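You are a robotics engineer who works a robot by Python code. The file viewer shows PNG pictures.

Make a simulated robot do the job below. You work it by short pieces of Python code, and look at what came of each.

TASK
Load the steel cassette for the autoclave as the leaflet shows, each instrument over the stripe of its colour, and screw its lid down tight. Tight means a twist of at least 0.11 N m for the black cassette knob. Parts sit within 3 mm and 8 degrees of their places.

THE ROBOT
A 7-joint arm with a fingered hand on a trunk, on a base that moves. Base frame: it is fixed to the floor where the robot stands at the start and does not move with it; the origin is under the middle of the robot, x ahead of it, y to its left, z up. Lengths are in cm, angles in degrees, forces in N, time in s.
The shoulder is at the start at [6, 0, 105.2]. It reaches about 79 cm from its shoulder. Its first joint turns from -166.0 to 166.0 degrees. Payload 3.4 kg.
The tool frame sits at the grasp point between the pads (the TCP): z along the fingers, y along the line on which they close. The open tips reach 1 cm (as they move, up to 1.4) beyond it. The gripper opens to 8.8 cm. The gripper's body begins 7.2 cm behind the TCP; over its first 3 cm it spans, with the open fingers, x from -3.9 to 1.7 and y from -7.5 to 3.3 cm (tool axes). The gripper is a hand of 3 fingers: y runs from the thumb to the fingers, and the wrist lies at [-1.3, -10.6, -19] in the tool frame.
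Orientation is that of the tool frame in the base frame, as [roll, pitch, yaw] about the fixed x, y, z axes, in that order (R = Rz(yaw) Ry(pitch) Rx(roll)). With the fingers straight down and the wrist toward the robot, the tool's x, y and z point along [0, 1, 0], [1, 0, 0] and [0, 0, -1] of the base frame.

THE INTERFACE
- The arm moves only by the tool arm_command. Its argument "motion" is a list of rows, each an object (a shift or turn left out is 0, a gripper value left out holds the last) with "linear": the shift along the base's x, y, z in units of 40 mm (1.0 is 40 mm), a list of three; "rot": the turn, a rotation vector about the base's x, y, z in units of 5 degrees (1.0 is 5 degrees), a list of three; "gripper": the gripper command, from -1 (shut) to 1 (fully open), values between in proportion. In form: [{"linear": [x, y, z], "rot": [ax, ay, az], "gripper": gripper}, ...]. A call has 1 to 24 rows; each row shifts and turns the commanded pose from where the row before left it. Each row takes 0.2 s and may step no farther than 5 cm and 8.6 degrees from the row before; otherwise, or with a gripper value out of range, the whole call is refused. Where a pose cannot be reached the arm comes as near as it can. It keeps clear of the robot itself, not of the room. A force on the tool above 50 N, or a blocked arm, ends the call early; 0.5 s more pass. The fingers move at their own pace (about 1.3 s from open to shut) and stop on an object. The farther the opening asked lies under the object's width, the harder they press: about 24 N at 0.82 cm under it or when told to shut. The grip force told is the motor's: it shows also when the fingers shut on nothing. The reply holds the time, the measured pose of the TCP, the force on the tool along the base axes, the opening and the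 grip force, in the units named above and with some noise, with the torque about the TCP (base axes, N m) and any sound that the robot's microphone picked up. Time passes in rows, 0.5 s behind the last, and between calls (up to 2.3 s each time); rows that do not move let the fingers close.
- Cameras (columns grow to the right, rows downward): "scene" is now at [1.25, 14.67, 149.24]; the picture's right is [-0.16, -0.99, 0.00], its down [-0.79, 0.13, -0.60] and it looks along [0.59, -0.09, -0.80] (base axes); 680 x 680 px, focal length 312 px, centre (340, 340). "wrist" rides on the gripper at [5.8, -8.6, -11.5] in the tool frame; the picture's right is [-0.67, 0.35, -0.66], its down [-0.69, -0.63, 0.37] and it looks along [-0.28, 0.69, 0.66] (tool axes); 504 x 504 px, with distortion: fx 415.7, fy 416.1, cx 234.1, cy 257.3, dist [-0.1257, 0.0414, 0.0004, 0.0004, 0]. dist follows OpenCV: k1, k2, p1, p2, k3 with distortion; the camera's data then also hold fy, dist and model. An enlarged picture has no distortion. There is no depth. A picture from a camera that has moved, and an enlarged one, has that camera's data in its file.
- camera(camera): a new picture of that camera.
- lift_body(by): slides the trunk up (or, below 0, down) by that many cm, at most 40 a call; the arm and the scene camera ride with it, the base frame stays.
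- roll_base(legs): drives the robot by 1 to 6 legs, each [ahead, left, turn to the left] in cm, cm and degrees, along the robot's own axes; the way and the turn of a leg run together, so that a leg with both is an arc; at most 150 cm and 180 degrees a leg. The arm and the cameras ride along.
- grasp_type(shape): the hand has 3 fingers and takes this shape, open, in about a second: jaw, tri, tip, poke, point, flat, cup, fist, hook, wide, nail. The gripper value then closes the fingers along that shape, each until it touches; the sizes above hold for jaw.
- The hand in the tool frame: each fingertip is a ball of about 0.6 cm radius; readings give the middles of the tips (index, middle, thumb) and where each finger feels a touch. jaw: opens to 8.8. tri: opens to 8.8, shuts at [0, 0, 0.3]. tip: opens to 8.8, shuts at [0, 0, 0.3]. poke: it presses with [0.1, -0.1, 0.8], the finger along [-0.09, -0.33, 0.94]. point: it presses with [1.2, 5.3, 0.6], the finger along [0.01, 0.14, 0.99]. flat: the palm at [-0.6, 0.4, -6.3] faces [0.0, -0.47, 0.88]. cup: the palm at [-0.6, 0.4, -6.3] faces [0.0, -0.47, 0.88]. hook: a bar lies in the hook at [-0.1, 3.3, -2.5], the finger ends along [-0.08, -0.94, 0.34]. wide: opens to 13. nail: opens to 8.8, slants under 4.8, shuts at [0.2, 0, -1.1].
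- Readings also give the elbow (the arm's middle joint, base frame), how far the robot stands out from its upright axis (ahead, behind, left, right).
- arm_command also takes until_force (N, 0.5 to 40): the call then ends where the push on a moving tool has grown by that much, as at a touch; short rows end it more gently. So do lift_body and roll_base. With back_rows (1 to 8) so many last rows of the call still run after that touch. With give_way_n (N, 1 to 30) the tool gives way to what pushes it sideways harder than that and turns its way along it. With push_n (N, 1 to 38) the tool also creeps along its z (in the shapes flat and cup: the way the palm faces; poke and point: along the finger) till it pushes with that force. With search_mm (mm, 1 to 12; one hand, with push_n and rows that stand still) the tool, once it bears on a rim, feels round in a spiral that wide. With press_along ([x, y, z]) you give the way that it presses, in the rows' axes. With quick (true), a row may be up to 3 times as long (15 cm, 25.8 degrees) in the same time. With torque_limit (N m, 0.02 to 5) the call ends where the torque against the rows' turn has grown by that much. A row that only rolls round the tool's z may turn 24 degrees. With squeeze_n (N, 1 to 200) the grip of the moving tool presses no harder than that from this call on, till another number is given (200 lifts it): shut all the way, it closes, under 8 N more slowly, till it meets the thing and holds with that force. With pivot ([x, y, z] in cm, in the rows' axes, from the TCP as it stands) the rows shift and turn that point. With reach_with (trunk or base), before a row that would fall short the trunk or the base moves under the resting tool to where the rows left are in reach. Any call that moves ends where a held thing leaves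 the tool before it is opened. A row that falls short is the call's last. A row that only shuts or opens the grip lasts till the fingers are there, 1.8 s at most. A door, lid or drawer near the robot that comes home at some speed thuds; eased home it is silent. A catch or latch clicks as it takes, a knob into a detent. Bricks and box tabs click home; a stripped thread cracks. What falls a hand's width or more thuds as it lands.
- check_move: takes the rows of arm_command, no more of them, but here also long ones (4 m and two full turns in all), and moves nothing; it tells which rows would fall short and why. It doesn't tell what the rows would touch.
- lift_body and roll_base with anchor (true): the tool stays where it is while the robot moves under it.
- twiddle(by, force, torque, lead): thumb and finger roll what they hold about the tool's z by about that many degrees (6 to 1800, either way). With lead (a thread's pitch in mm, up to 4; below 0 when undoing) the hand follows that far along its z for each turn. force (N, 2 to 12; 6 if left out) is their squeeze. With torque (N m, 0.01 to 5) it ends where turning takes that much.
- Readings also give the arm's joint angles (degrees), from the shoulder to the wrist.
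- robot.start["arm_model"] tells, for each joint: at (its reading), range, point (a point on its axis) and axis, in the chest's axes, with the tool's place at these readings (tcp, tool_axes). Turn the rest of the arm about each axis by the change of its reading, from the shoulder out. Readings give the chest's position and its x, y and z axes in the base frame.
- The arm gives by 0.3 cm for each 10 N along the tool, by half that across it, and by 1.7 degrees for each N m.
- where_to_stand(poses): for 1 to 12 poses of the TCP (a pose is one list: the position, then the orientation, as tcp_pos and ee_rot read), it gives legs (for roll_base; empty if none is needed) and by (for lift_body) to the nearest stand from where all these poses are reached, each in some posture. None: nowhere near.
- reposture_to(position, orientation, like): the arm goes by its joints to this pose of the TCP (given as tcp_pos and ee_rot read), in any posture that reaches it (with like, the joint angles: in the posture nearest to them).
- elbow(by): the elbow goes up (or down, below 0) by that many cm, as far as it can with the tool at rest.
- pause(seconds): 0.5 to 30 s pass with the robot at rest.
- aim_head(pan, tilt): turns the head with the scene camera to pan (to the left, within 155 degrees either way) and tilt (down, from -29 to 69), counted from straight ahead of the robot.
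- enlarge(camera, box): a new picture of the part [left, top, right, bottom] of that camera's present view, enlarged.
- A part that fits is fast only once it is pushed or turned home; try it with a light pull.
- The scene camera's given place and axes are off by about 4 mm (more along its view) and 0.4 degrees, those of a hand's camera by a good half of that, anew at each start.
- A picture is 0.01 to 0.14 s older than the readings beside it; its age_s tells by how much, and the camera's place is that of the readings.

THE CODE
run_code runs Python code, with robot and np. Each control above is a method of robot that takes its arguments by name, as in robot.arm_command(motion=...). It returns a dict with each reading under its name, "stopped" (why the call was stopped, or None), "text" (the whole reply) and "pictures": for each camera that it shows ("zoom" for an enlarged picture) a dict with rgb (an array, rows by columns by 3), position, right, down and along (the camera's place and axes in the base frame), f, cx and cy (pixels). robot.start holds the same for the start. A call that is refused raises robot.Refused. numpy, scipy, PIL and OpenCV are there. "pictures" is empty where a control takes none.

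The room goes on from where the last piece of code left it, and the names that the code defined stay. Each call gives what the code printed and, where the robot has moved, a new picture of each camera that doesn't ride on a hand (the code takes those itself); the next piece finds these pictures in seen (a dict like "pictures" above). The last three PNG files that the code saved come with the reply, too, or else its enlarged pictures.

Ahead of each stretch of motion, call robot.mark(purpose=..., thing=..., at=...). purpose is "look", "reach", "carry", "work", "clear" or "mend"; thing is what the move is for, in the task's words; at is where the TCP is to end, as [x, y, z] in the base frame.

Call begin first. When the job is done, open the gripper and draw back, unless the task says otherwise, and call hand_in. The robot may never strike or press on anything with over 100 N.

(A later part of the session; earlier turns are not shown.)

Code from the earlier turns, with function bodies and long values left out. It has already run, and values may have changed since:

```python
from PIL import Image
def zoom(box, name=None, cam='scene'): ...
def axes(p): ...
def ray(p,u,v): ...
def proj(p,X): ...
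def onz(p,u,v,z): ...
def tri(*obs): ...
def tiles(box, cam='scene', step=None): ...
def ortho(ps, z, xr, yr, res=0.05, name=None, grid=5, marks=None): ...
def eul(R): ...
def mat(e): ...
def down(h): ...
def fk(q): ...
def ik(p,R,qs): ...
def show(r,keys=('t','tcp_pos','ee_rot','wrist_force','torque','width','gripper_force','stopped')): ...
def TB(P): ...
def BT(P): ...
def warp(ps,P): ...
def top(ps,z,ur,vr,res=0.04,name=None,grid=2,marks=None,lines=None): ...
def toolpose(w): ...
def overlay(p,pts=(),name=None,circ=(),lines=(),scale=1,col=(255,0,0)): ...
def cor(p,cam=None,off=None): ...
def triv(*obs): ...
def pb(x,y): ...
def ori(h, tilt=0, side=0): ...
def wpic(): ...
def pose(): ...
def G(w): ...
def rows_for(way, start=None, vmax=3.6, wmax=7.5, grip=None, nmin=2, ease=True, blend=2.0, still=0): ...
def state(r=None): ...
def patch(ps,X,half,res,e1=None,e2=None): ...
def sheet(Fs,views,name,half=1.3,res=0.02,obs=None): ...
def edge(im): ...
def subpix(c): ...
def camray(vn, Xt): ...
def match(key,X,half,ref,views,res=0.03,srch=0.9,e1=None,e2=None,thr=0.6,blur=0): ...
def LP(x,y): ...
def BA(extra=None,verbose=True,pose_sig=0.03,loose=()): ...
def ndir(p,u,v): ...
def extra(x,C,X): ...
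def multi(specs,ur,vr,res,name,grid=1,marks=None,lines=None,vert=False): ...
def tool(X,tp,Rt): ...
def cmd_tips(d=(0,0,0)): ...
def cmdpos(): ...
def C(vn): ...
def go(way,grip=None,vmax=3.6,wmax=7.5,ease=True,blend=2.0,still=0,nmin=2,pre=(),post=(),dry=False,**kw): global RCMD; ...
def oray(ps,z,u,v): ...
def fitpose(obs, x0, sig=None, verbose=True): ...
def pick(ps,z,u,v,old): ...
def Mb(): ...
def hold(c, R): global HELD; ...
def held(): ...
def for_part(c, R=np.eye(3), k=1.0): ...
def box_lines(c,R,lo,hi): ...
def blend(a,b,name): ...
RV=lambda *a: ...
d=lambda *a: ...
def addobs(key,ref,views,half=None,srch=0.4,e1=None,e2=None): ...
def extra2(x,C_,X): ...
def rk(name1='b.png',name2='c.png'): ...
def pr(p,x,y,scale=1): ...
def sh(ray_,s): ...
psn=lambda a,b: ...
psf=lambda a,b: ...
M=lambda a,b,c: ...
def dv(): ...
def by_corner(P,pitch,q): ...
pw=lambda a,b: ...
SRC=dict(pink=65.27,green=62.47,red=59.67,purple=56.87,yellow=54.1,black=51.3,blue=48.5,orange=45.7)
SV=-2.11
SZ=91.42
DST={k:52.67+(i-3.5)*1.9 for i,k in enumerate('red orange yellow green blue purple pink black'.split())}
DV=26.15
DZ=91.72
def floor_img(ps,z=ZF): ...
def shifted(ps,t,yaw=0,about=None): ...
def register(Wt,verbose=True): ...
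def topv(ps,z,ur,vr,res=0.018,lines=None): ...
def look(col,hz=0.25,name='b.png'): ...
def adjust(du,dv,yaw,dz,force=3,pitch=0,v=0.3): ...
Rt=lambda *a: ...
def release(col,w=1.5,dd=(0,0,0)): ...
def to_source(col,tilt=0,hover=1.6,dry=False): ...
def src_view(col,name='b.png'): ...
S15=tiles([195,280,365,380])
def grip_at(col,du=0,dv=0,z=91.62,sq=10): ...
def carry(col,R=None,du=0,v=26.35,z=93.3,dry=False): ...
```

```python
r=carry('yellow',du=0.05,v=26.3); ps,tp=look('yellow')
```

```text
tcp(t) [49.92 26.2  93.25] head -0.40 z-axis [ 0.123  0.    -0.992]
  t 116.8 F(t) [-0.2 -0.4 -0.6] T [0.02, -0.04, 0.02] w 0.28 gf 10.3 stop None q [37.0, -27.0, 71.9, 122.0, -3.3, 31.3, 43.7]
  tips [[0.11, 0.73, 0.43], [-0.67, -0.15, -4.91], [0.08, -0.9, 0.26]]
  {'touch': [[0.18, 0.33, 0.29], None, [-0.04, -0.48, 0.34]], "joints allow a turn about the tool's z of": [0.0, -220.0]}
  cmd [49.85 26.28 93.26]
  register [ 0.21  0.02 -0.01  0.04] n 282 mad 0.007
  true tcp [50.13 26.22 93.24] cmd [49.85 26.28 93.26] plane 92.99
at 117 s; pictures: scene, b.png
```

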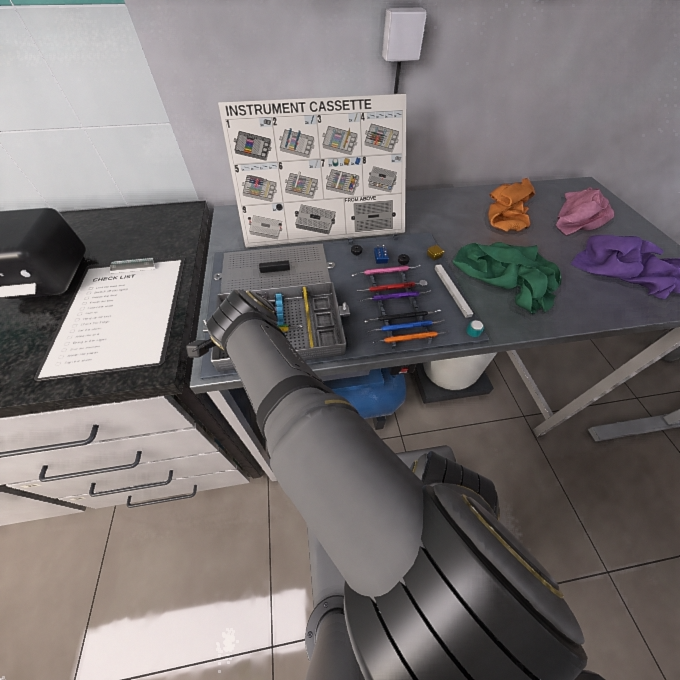

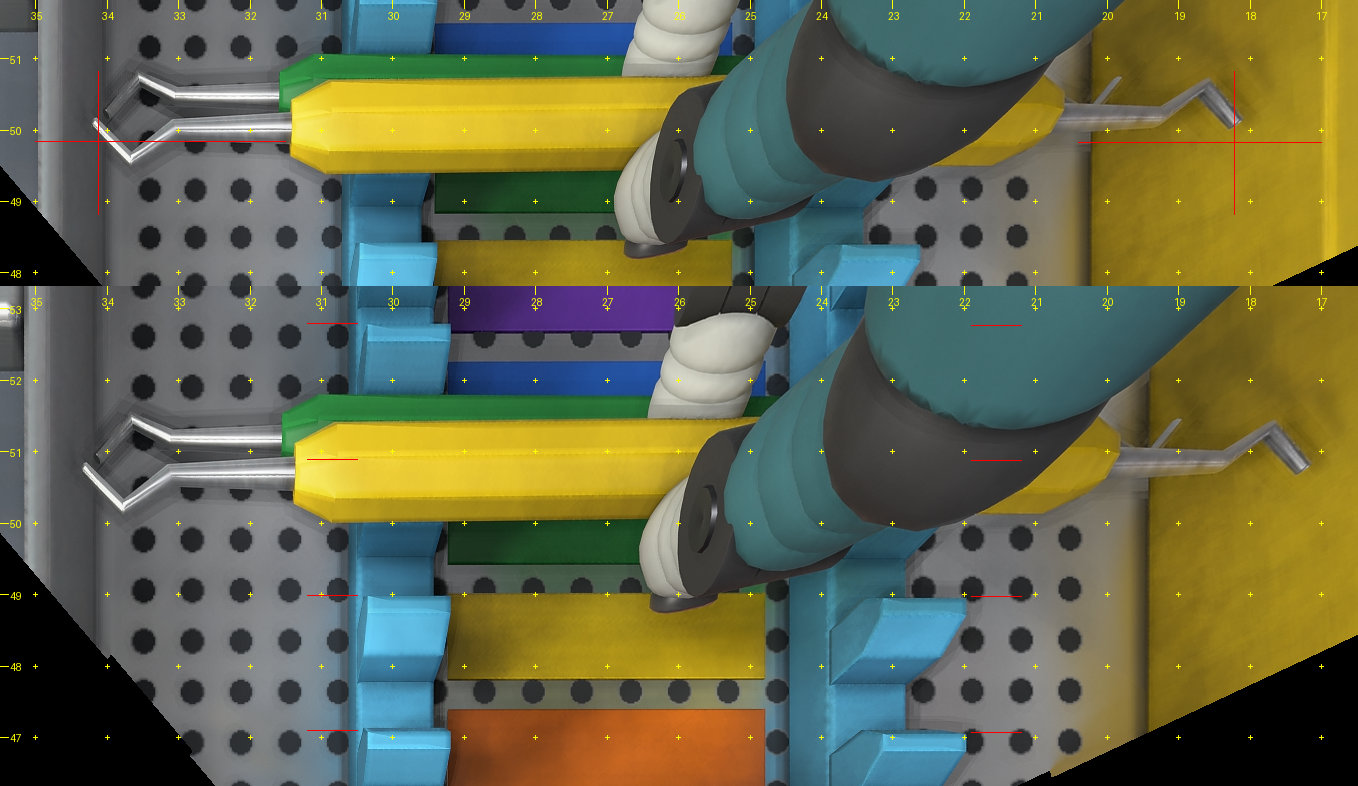

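```python
r=adjust(-0.24,-0.08,-0.9,-1.35,force=3.5); ps,tp=look('yellow',hz=0.2)
```

```text
tcp(t) [49.74 26.24 92.18] head -0.87 z-axis [ 0.124 -0.001 -0.992]
  t 118.6 F(t) [-0.1 -0.1 -0.1] T [0.01, 0.01, -0.01] w 0.31 gf 9.9 stop stopped in row 5: the force on the tool changed by as much as was asked; the commanded pose now lies on the row's line, as far along as the tool got q [35.9, -25.3, 72.9, 123.7, -9.0, 30.0, 50.0]
  tips [[0.11, 0.84, 0.34], [-0.67, -0.15, -4.91], [0.06, -0.84, 0.15]]
  {'touch': [[0.17, 0.45, 0.29], None, [0.04, -0.57, 0.29]], "joints allow a turn about the tool's z of": [0.0, -30.0], 'stopped in row 5': "the force on the tool changed by as much as was asked; the commanded pose now lies on the row's line, as far along as the tool got"}
  cmd [49.58 26.21 92.15]
  register [ 0.09 -0.16 -0.13  0.06] n 269 mad 0.007
  true tcp [49.83 26.09 92.06] cmd [49.58 26.21 92.15] plane 91.86
at 119 s; pictures: scene, b.png
```

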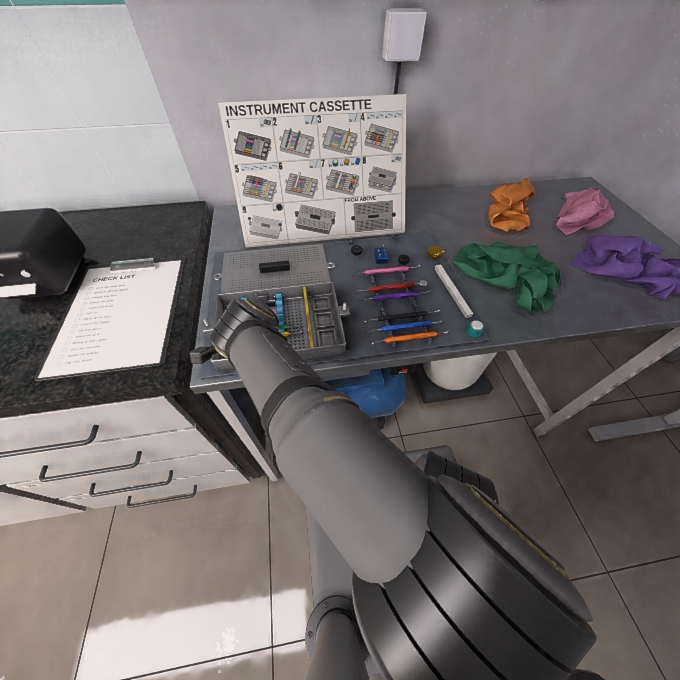

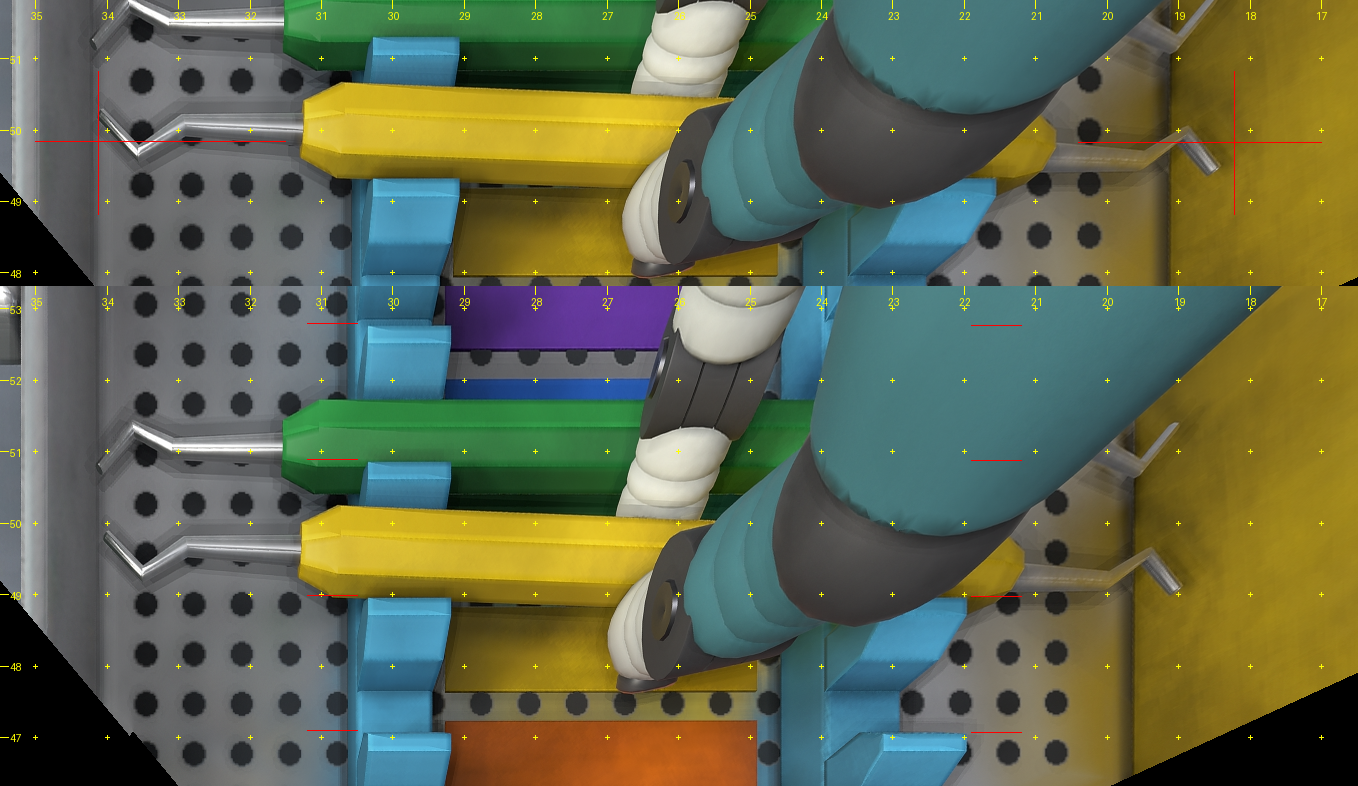

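```python
r=release('yellow',w=1.35,dd=(-0.08,0,0.1)); ps,tp=look('yellow',hz=0.4)
```

```text
tcp(t) [49.6  26.22 92.12] head -0.74 z-axis [ 0.125 -0.003 -0.992]
  t 120.0 F(t) [-2.4  0.3 -0.3] T [0.0, -0.01, 0.02] w 1.35 gf 0.0 stop None q [35.5, -25.5, 72.6, 123.8, -8.9, 30.2, 50.0]
  tips [[-0.01, 1.2, 0.29], [-0.67, -0.15, -4.91], [-0.02, -1.29, 0.15]]
  {'touch': [[0.19, 1.74, 0.48], None, None], "joints allow a turn about the tool's z of": [0.0, -30.0]}
  register [ 0.06 -0.06 -0.01 -0.13] n 267 mad 0.01
  true tcp [49.67 26.16 92.12] cmd [49.52 26.24 92.27] plane 91.72
at 120 s; pictures: scene, b.png
```

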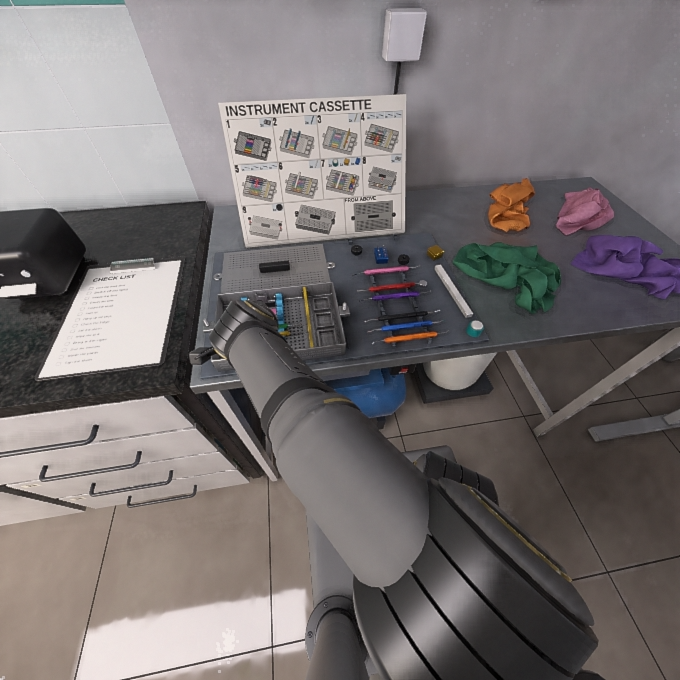

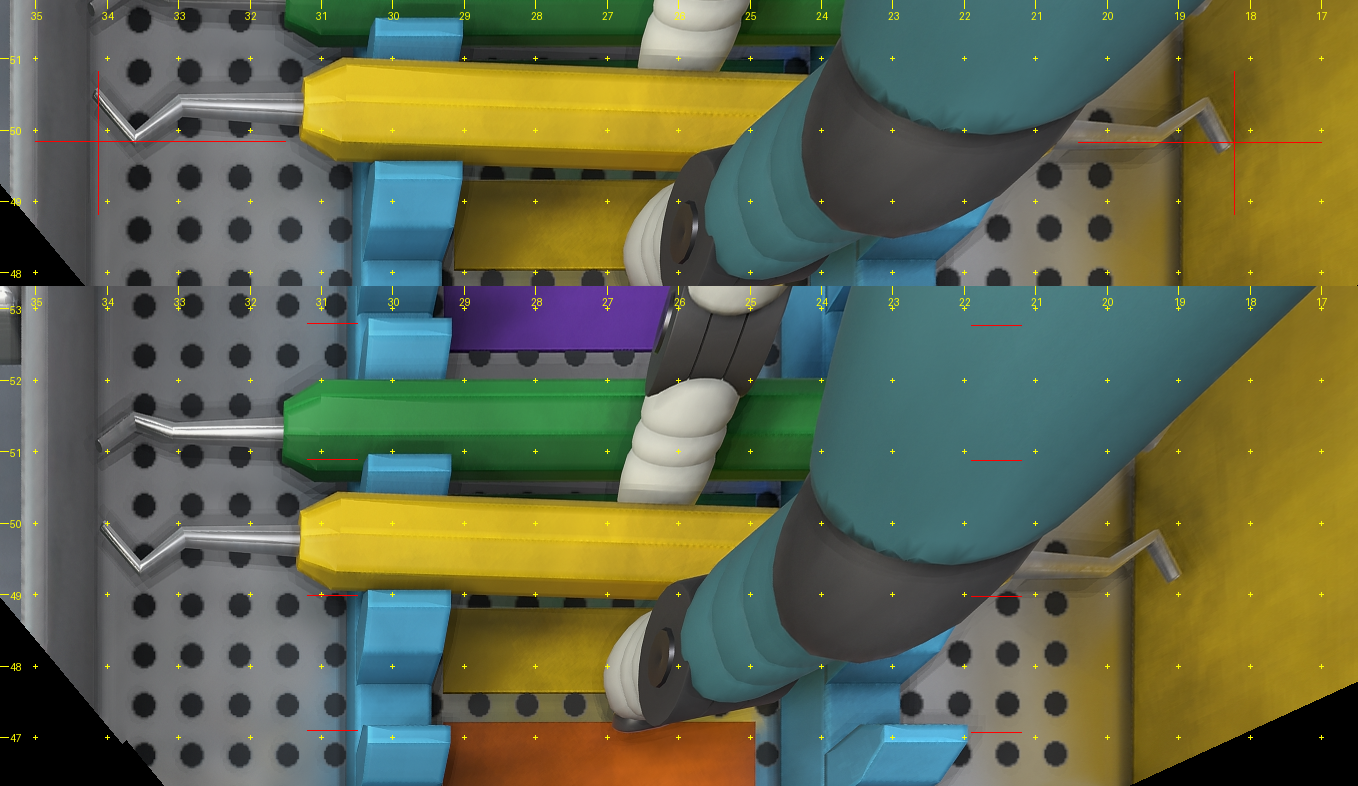

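```python
p=BT(cmdpos())
r=go([(p+[-0.14,0,0.03],None),(p+[-0.14,0,0.9],None)],vmax=0.15,ease=False,blend=0.02); ps,tp=look('yellow',hz=1.2)
```

```text
tcp(t) [49.32 26.17 93.13] head -0.86 z-axis [ 0.125  0.001 -0.992]
  t 122.0 F(t) [-0.5  0.3  0.8] T [0.0, 0.01, -0.05] w 1.6 gf 0.1 stop None q [33.0, -25.7, 70.0, 123.2, -8.4, 31.8, 49.1]
  tips [[-0.04, 1.24, 0.24], [-0.73, -0.41, -4.34], [-0.02, -1.29, 0.15]]
  {"joints allow a turn about the tool's z of": [0.0, -220.0]}
  cmd [49.44 26.27 93.11]
  register [ 0.11 -0.04 -0.16  0.11] n 259 mad 0.003
  true tcp [49.43 26.13 92.97] cmd [49.44 26.27 93.11] plane 91.78
at 122 s; pictures: scene, b.png
```

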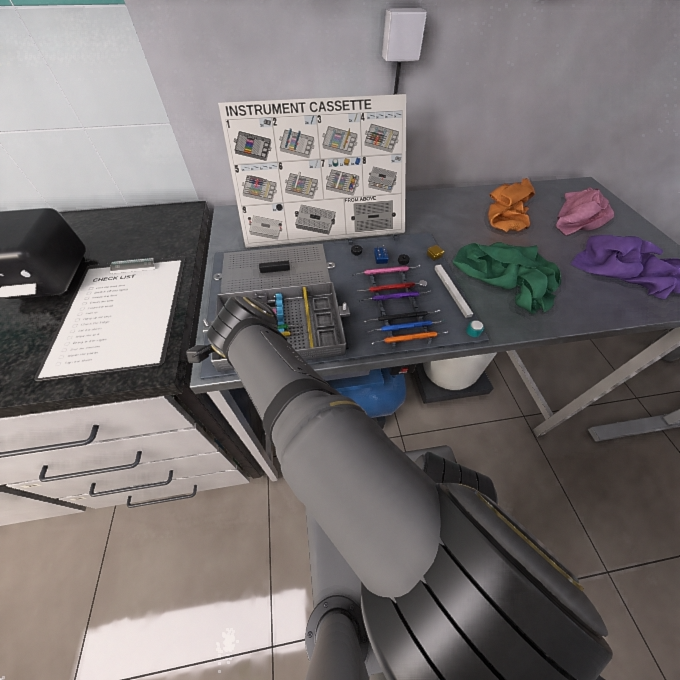

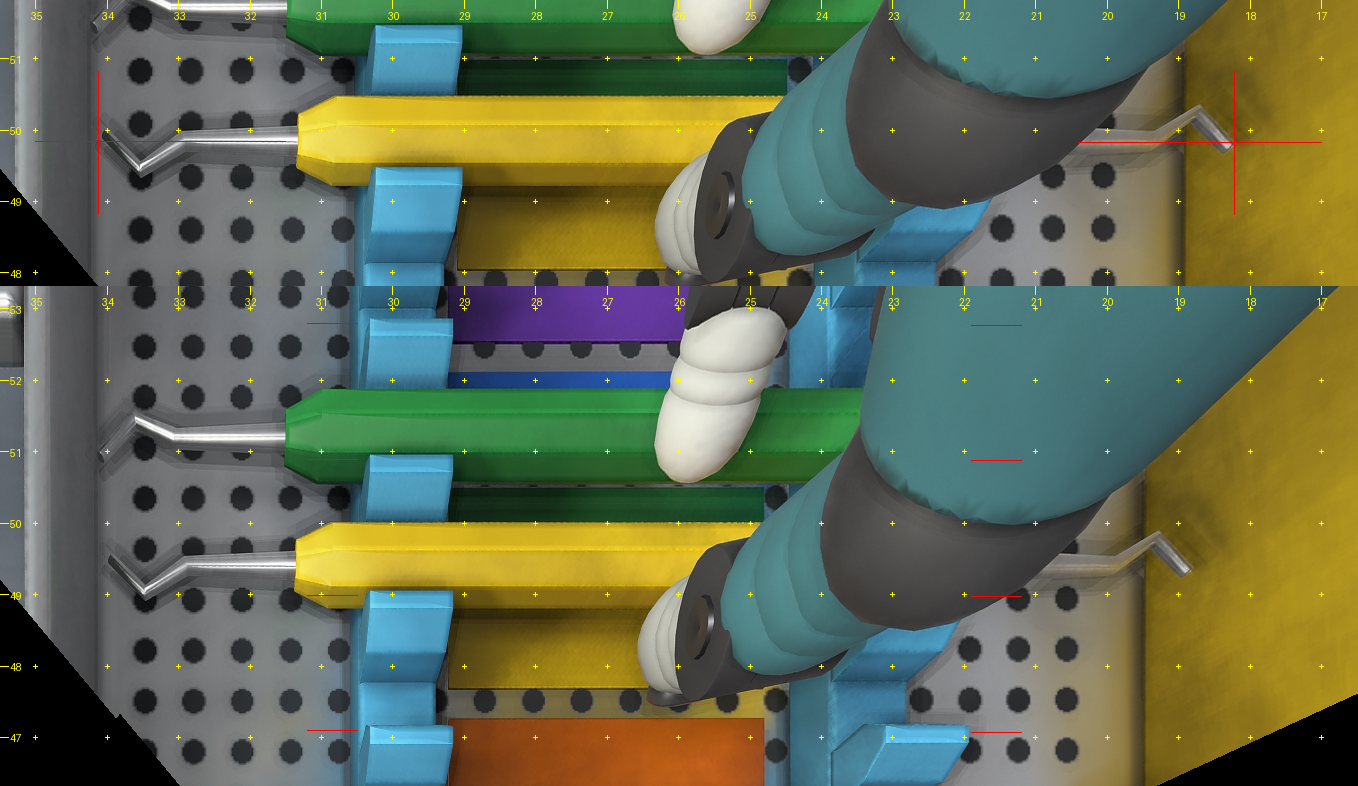

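```python
NL,NR=0.08,0.08
to_source('orange',-7,dry=True)
r=to_source('orange',-7); src_view('orange')
```

```text
13 every row is in reach
fingertips at the last pose, as now bent (base frame): [[46.4, 7.7, 93.2], [44.4, 6.6, 97.5], [43.9, 7.2, 93.0]]
tcp(t) [45.72 -2.1  93.33] head -0.16 z-axis [ 0.12   0.003 -0.993]
  t 126.1 F(t) [ 0.3 -0.1  0.7] T [-0.01, 0.02, -0.01] w 1.67 gf 0.0 stop None q [-44.5, -58.4, -42.8, 146.5, -57.2, 45.1, 32.2]
  tips [[-0.04, 1.24, 0.24], [-0.77, -0.34, -4.01], [-0.03, -1.5, 0.23]]
  {"joints allow a turn about the tool's z of": [0.0, -210.0]}
  cmd [45.71 -2.12 93.31]
at 126 s; pictures: scene, b.png
```

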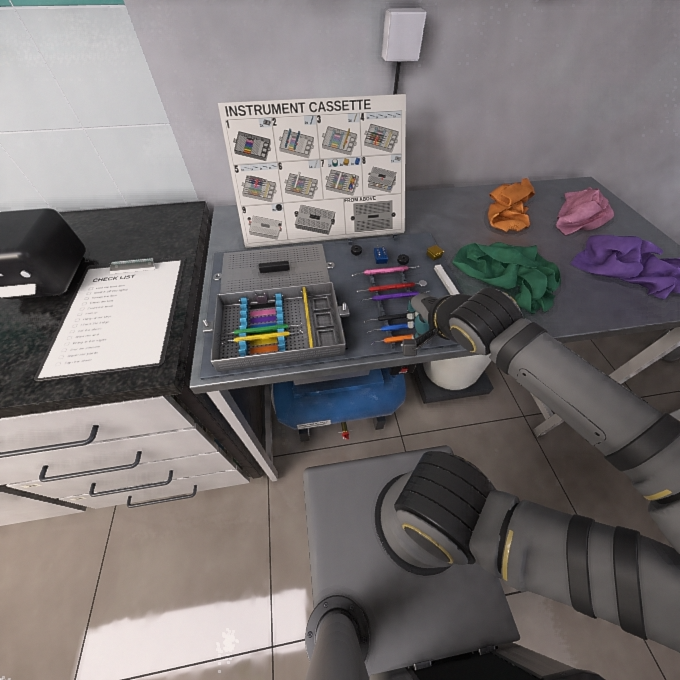

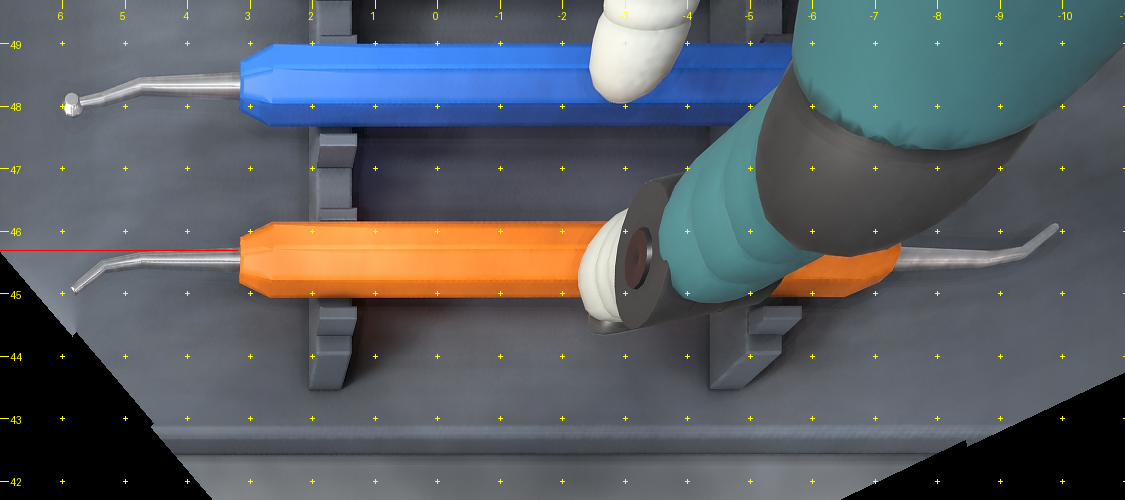

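```python
p=BT(cmdpos()); u=DST['orange']
go([((p[0]-0.06,p[1],91.62),None)],dry=True)
go([((p[0]-0.06,p[1],91.62),None),((p[0],p[1],94),None),((p[0],p[1]+3,97.9),None),((u,23.3,97.9),None),((u,26.3,96.3),None),((u,26.3,92.4),None)],dry=True)
```

```text
2 would fall short: row 1, 2 (row 1: joint 4 at its end (1 is at the shoulder); short by 0.7 cm and 0.0 degrees; the last pose is in reach with the trunk moved by -5.0 cm; with reach_with the robot looks for a place from which the rows are in reach)
fingertips at the last pose, as now bent (base frame): [[46.4, 7.7, 91.5], [44.5, 6.5, 95.6], [43.6, 7.1, 91.3]]
13 would fall short: row 1 (row 1: joint 4 at its end (1 is at the shoulder); short by 0.9 cm and 0.0 degrees; another posture of the arm reaches the last pose; with reach_with the robot looks for a place from which the rows are in reach)
fingertips at the last pose, as now bent (base frame): [[42.7, 36.0, 92.3], [40.8, 34.7, 96.3], [39.9, 35.4, 92.0]]
at 126 s; pictures: scene
```

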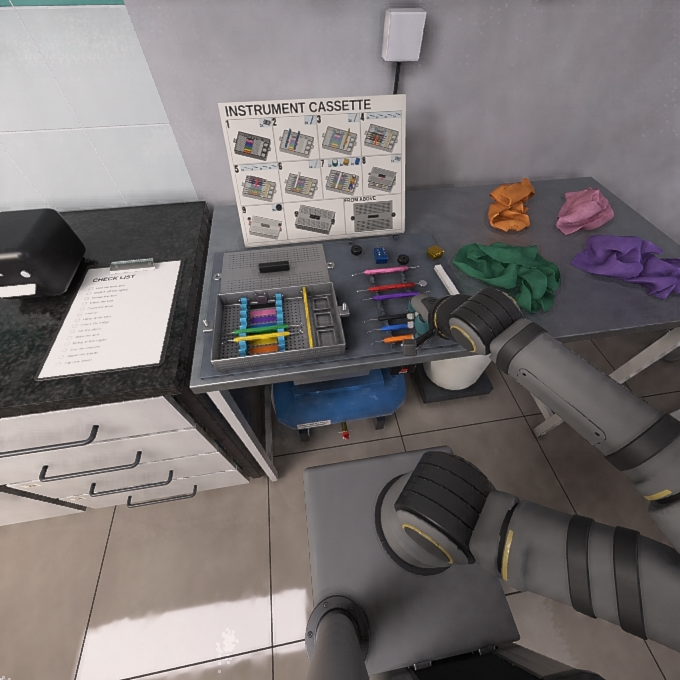

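```python
r=robot.lift_body(by=-1.72,until_force=4); state(r); print(BT(cmdpos())); src_view('orange','a.png')
```

```text
tcp(t) [45.77 -2.09 91.74] head -0.23 z-axis [ 0.123  0.003 -0.992]
  t 127.8 F(t) [ 0.7  0.5 -0.8] T [-0.04, -0.01, -0.01] w 1.67 gf 0.0 stop None q [-44.3, -58.2, -42.8, 146.7, -57.2, 44.8, 32.3]
  tips [[-0.04, 1.24, 0.24], [-0.77, -0.34, -4.01], [-0.03, -1.5, 0.23]]
[45.734 -1.97  91.648]
at 128 s; pictures: scene, a.png
```

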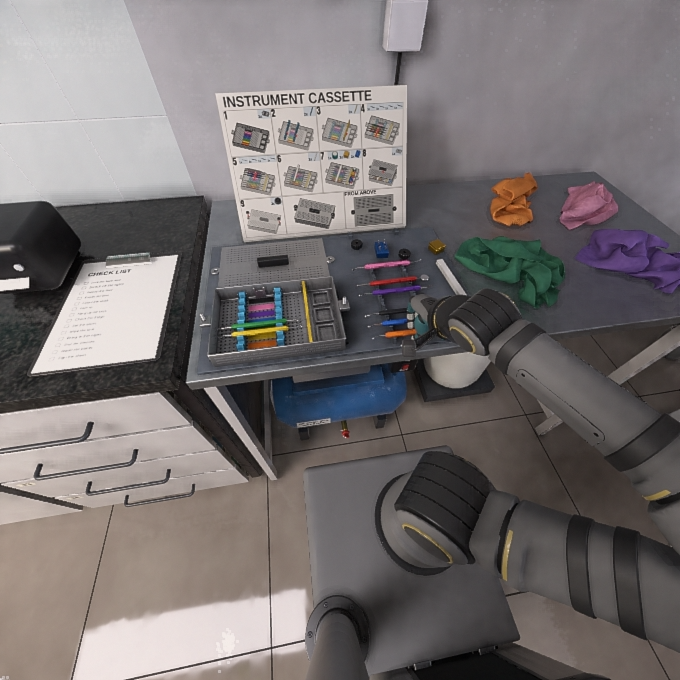

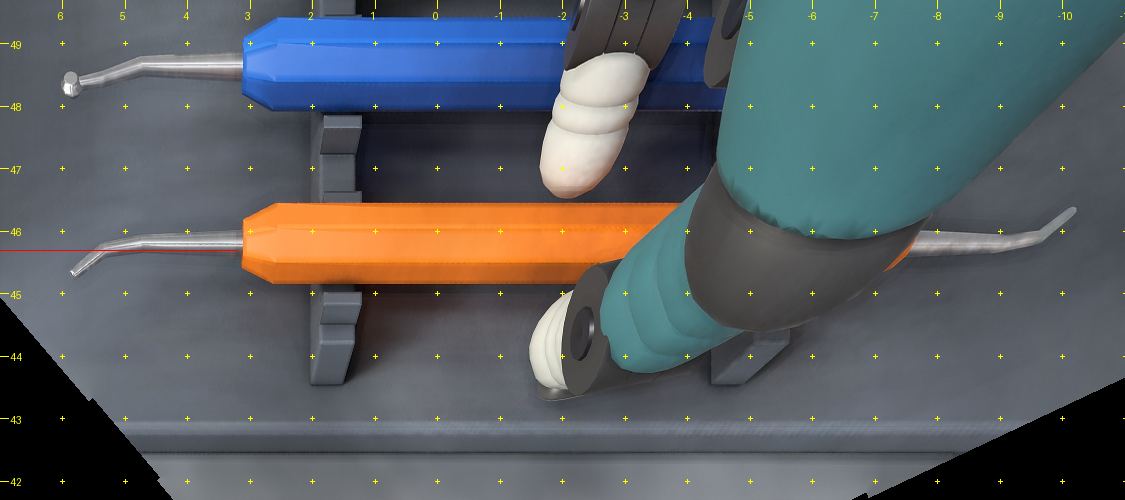

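```python
r=robot.arm_command(motion=[{'gripper':-1},{}],squeeze_n=10); state(r); src_view('orange','a.png')
carry('orange',du=0.0,v=26.3,dry=True)
```

```text
tcp(t) [45.66 -2.02 91.6 ] head -0.15 z-axis [ 0.121  0.002 -0.993]
  t 130.0 F(t) [-0.2 -0.2 -1.1] T [-0.02, 0.01, -0.01] w 0.79 gf 9.7 stop None q [-44.2, -58.2, -42.5, 146.9, -57.2, 44.8, 32.6]
  tips [[0.11, 0.85, 0.23], [-0.68, -0.29, -4.85], [-0.02, -0.87, 0.22]]
  {'mean force': [0.24, 0.24, 0.02], 'touch': [[0.17, 0.52, 0.25], None, [0.03, -0.53, 0.18]], "joints allow a turn about the tool's z of": [0.0, -210.0]}
14 every row is in reach
fingertips at the last pose, as now bent (base frame): [[42.2, 36.0, 93.2], [40.7, 34.8, 98.1], [40.5, 35.5, 93.0]]
at 130 s; pictures: scene, a.png
```

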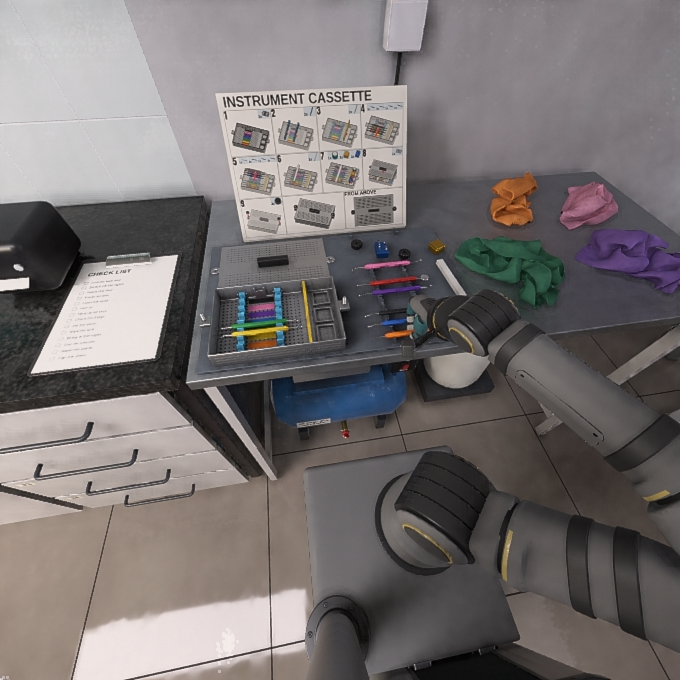

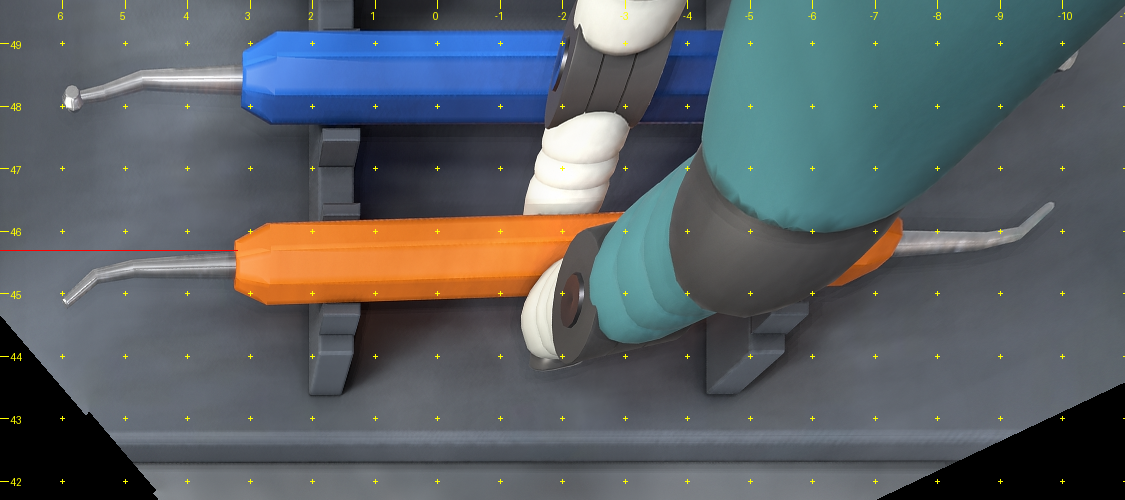

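```python
r=carry('orange',R=ori(-1.8,-7),du=0.0,v=26.2); ps,tp=look('orange',hz=0.18)
```

```text
tcp(t) [48.02 26.31 93.22] head -1.99 z-axis [ 0.119 -0.001 -0.993]
  t 133.2 F(t) [-0.   0.3 -0.5] T [-0.02, 0.0, 0.02] w 0.78 gf 10.2 stop None q [-56.1, -9.1, -4.9, 122.0, -48.7, 48.4, 80.5]
  tips [[0.11, 0.85, 0.23], [-0.68, -0.25, -4.94], [0.12, -0.9, 0.2]]
  {'touch': [[0.17, 0.5, 0.32], None, [0.01, -0.39, 0.24]], "joints allow a turn about the tool's z of": [140.0, -160.0]}
  cmd [47.93 26.21 93.31]
  register [ 0.07 -0.01 -0.12 -0.07] n 259 mad 0.008
  true tcp [48.09 26.3  93.09] cmd [47.93 26.21 93.31] plane 92.92
at 133 s; pictures: scene, b.png
```

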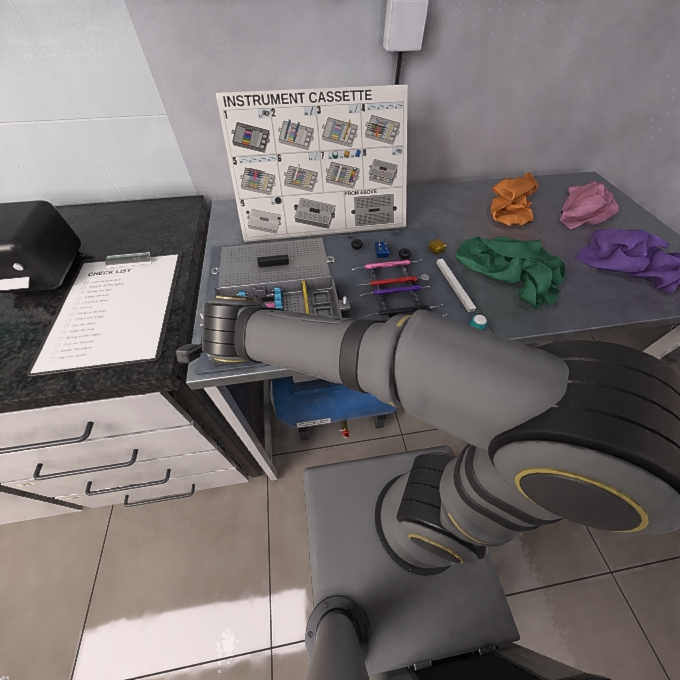

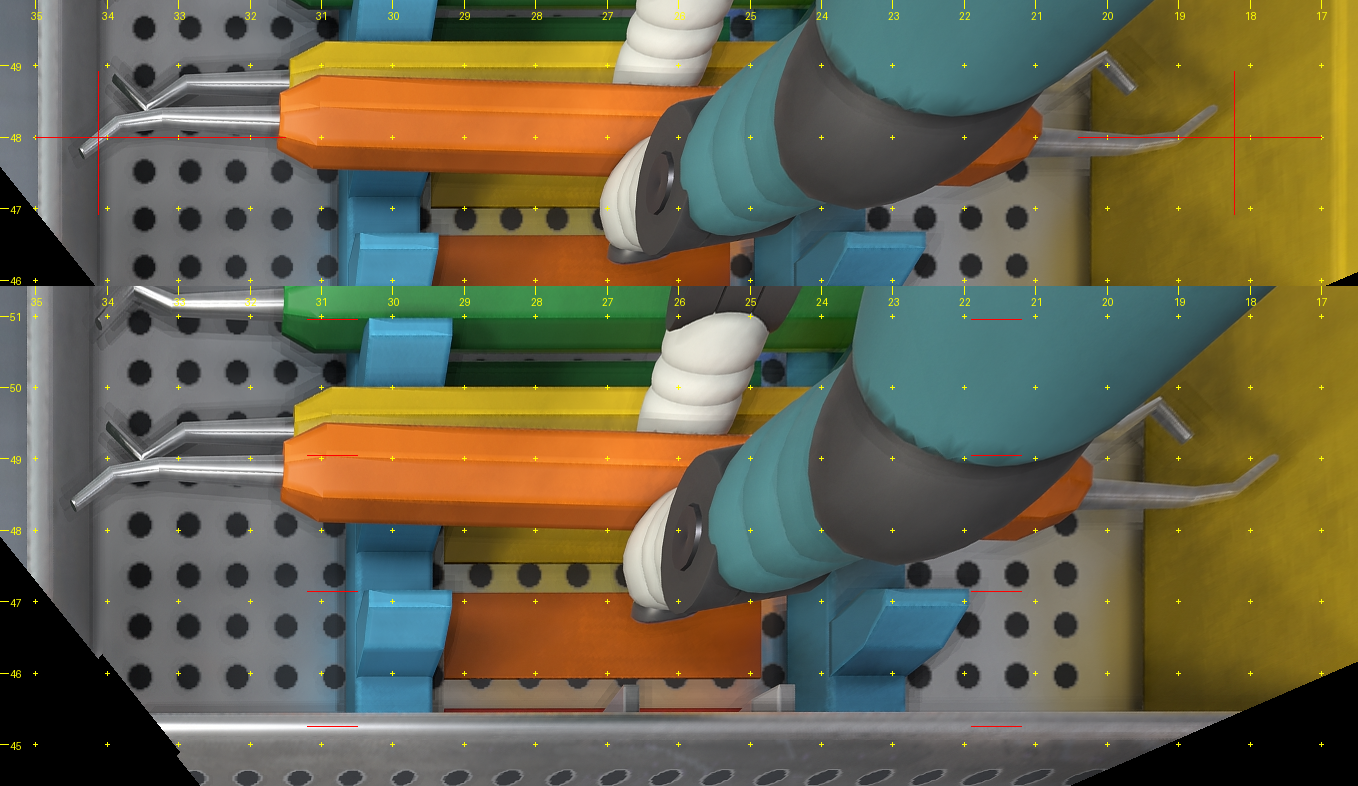

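```python
r=adjust(-0.08,-0.3,0.9,-0.78,force=3); ps,tp=look('orange',hz=0.18)
```

```text
tcp(t) [47.76 26.   92.59] head -0.94 z-axis [ 0.121  0.001 -0.993]
  t 134.4 F(t) [ 0.4 -1.2  0.1] T [-0.04, -0.01, -0.02] w 0.78 gf 9.3 stop None q [-55.7, -9.9, -5.0, 124.2, -49.5, 46.5, 80.6]
  tips [[0.11, 0.85, 0.23], [-0.68, -0.25, -4.94], [0.12, -0.9, 0.2]]
  {'touch': [[0.12, 0.55, 0.28], None, [0.18, -0.38, 0.2]], "joints allow a turn about the tool's z of": [150.0, -170.0]}
  cmd [47.85 25.91 92.54]
  register [ 0.19 -0.09 -0.15  0.05] n 238 mad 0.005
  true tcp [47.95 25.91 92.44] cmd [47.85 25.91 92.54] plane 92.26
at 134 s; pictures: scene, b.png
```

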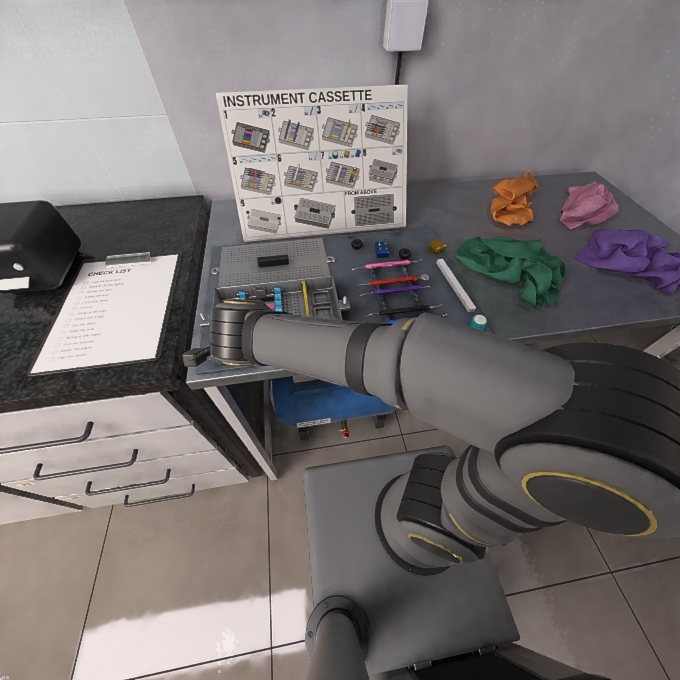

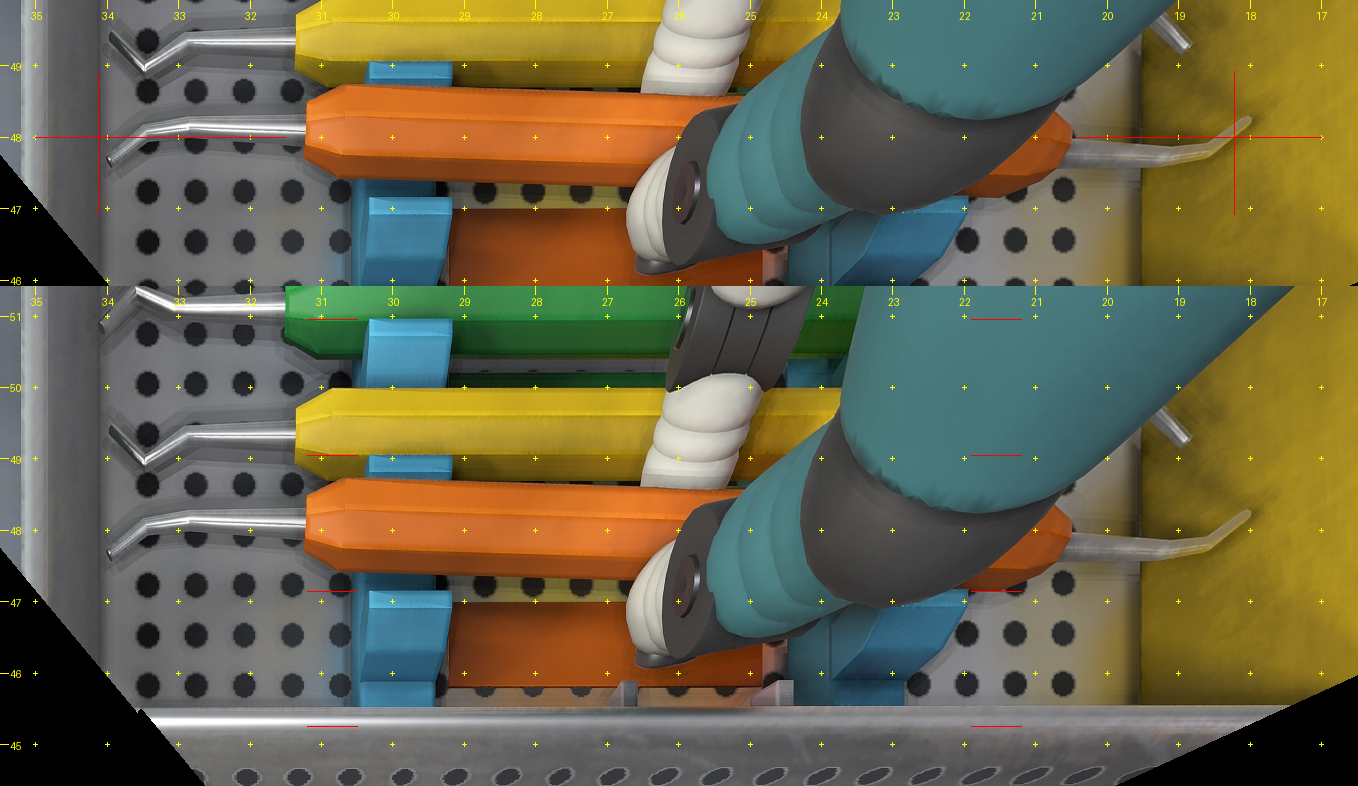

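```python
wprev=wpic()
r=adjust(0.05,0.1,1.2,-0.1,force=3,v=0.15); ps,tp=look('orange',hz=0.18); blend(wprev,wpic(),'a.png')
```

```text
tcp(t) [47.81 26.   92.49] head 0.16 z-axis [ 0.121  0.002 -0.993]
  t 135.1 F(t) [0.4 0.1 0.6] T [0.02, 0.01, 0.0] w 0.77 gf 10.1 stop None q [-55.6, -10.2, -5.3, 124.6, -49.5, 45.5, 79.6]
  tips [[0.11, 0.85, 0.23], [-0.68, -0.25, -4.94], [0.12, -0.9, 0.2]]
  {'touch': [[0.08, 0.46, 0.3], None, [0.1, -0.47, 0.23]], "joints allow a turn about the tool's z of": [150.0, -170.0]}
  cmd [47.9  26.02 92.44]
  register [ 0.14 -0.09 -0.14 -0.14] n 230 mad 0.005
  true tcp [47.95 25.91 92.35] cmd [47.9  26.02 92.44] plane 92.17
at 135 s; pictures: scene, b.png, a.png
```

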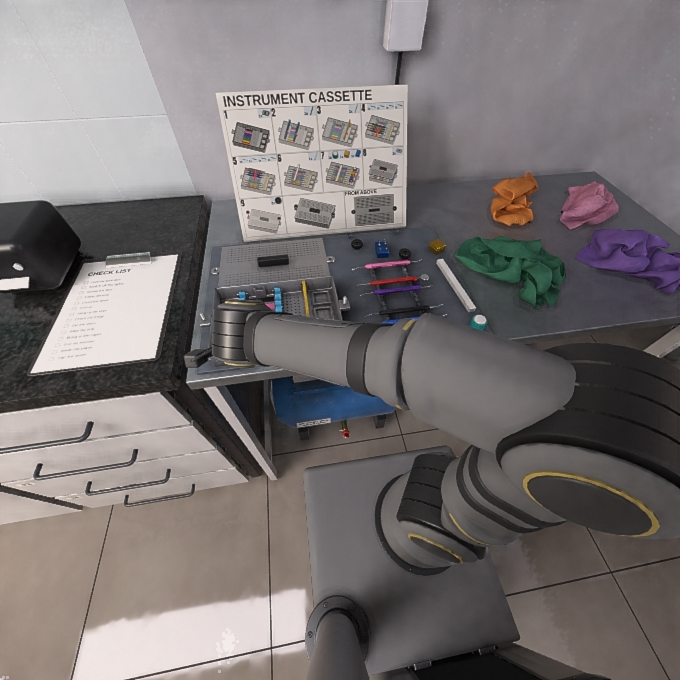

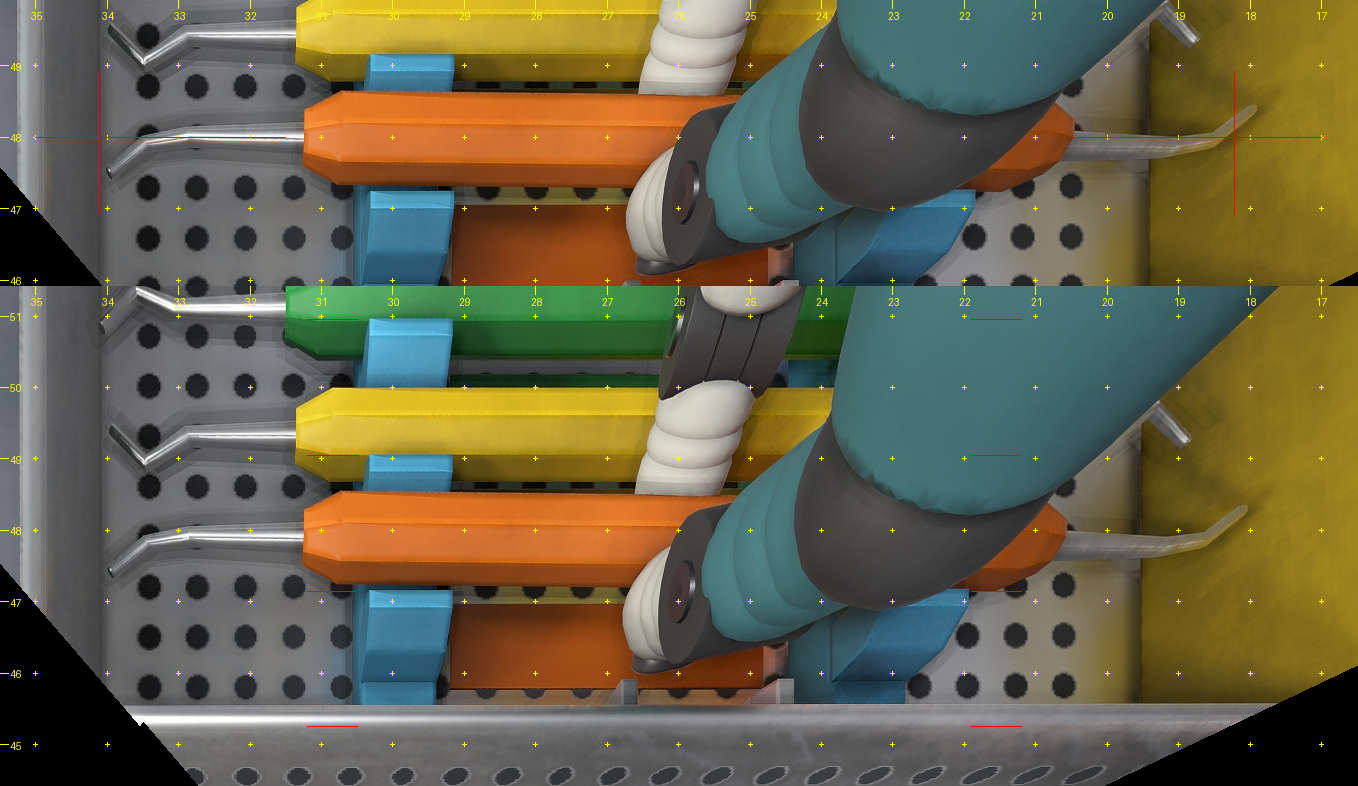

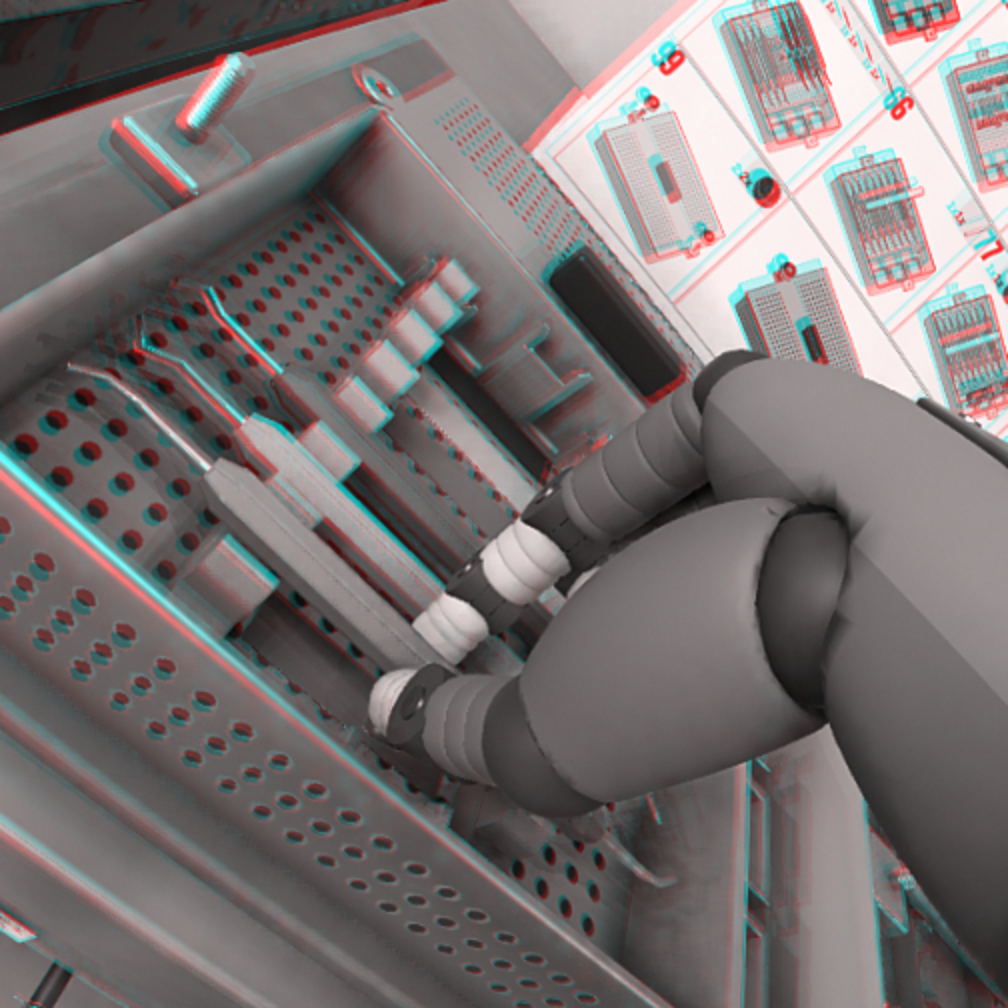

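```python
r=release('orange',w=1.27,dd=(0,0,0.18)); ps,tp=look('orange',hz=0.8)
```

```text
tcp(t) [47.83 26.08 92.6 ] head 0.14 z-axis [ 0.121  0.001 -0.993]
  t 136.0 F(t) [ 0.3 -0.6 -0.7] T [0.0, 0.01, -0.04] w 1.05 gf 0.0 stop None q [-55.7, -10.1, -5.3, 124.2, -49.3, 45.7, 79.2]
  tips [[0.14, 0.96, 0.34], [-0.68, -0.25, -4.94], [0.09, -1.17, 0.15]]
  {"joints allow a turn about the tool's z of": [150.0, -170.0]}
  register [ 0.18 -0.09 -0.1   0.05] n 242 mad 0.009
  true tcp [48.01 25.99 92.51] cmd [47.91 26.01 92.64] plane 91.71
at 136 s; pictures: scene, b.png
```

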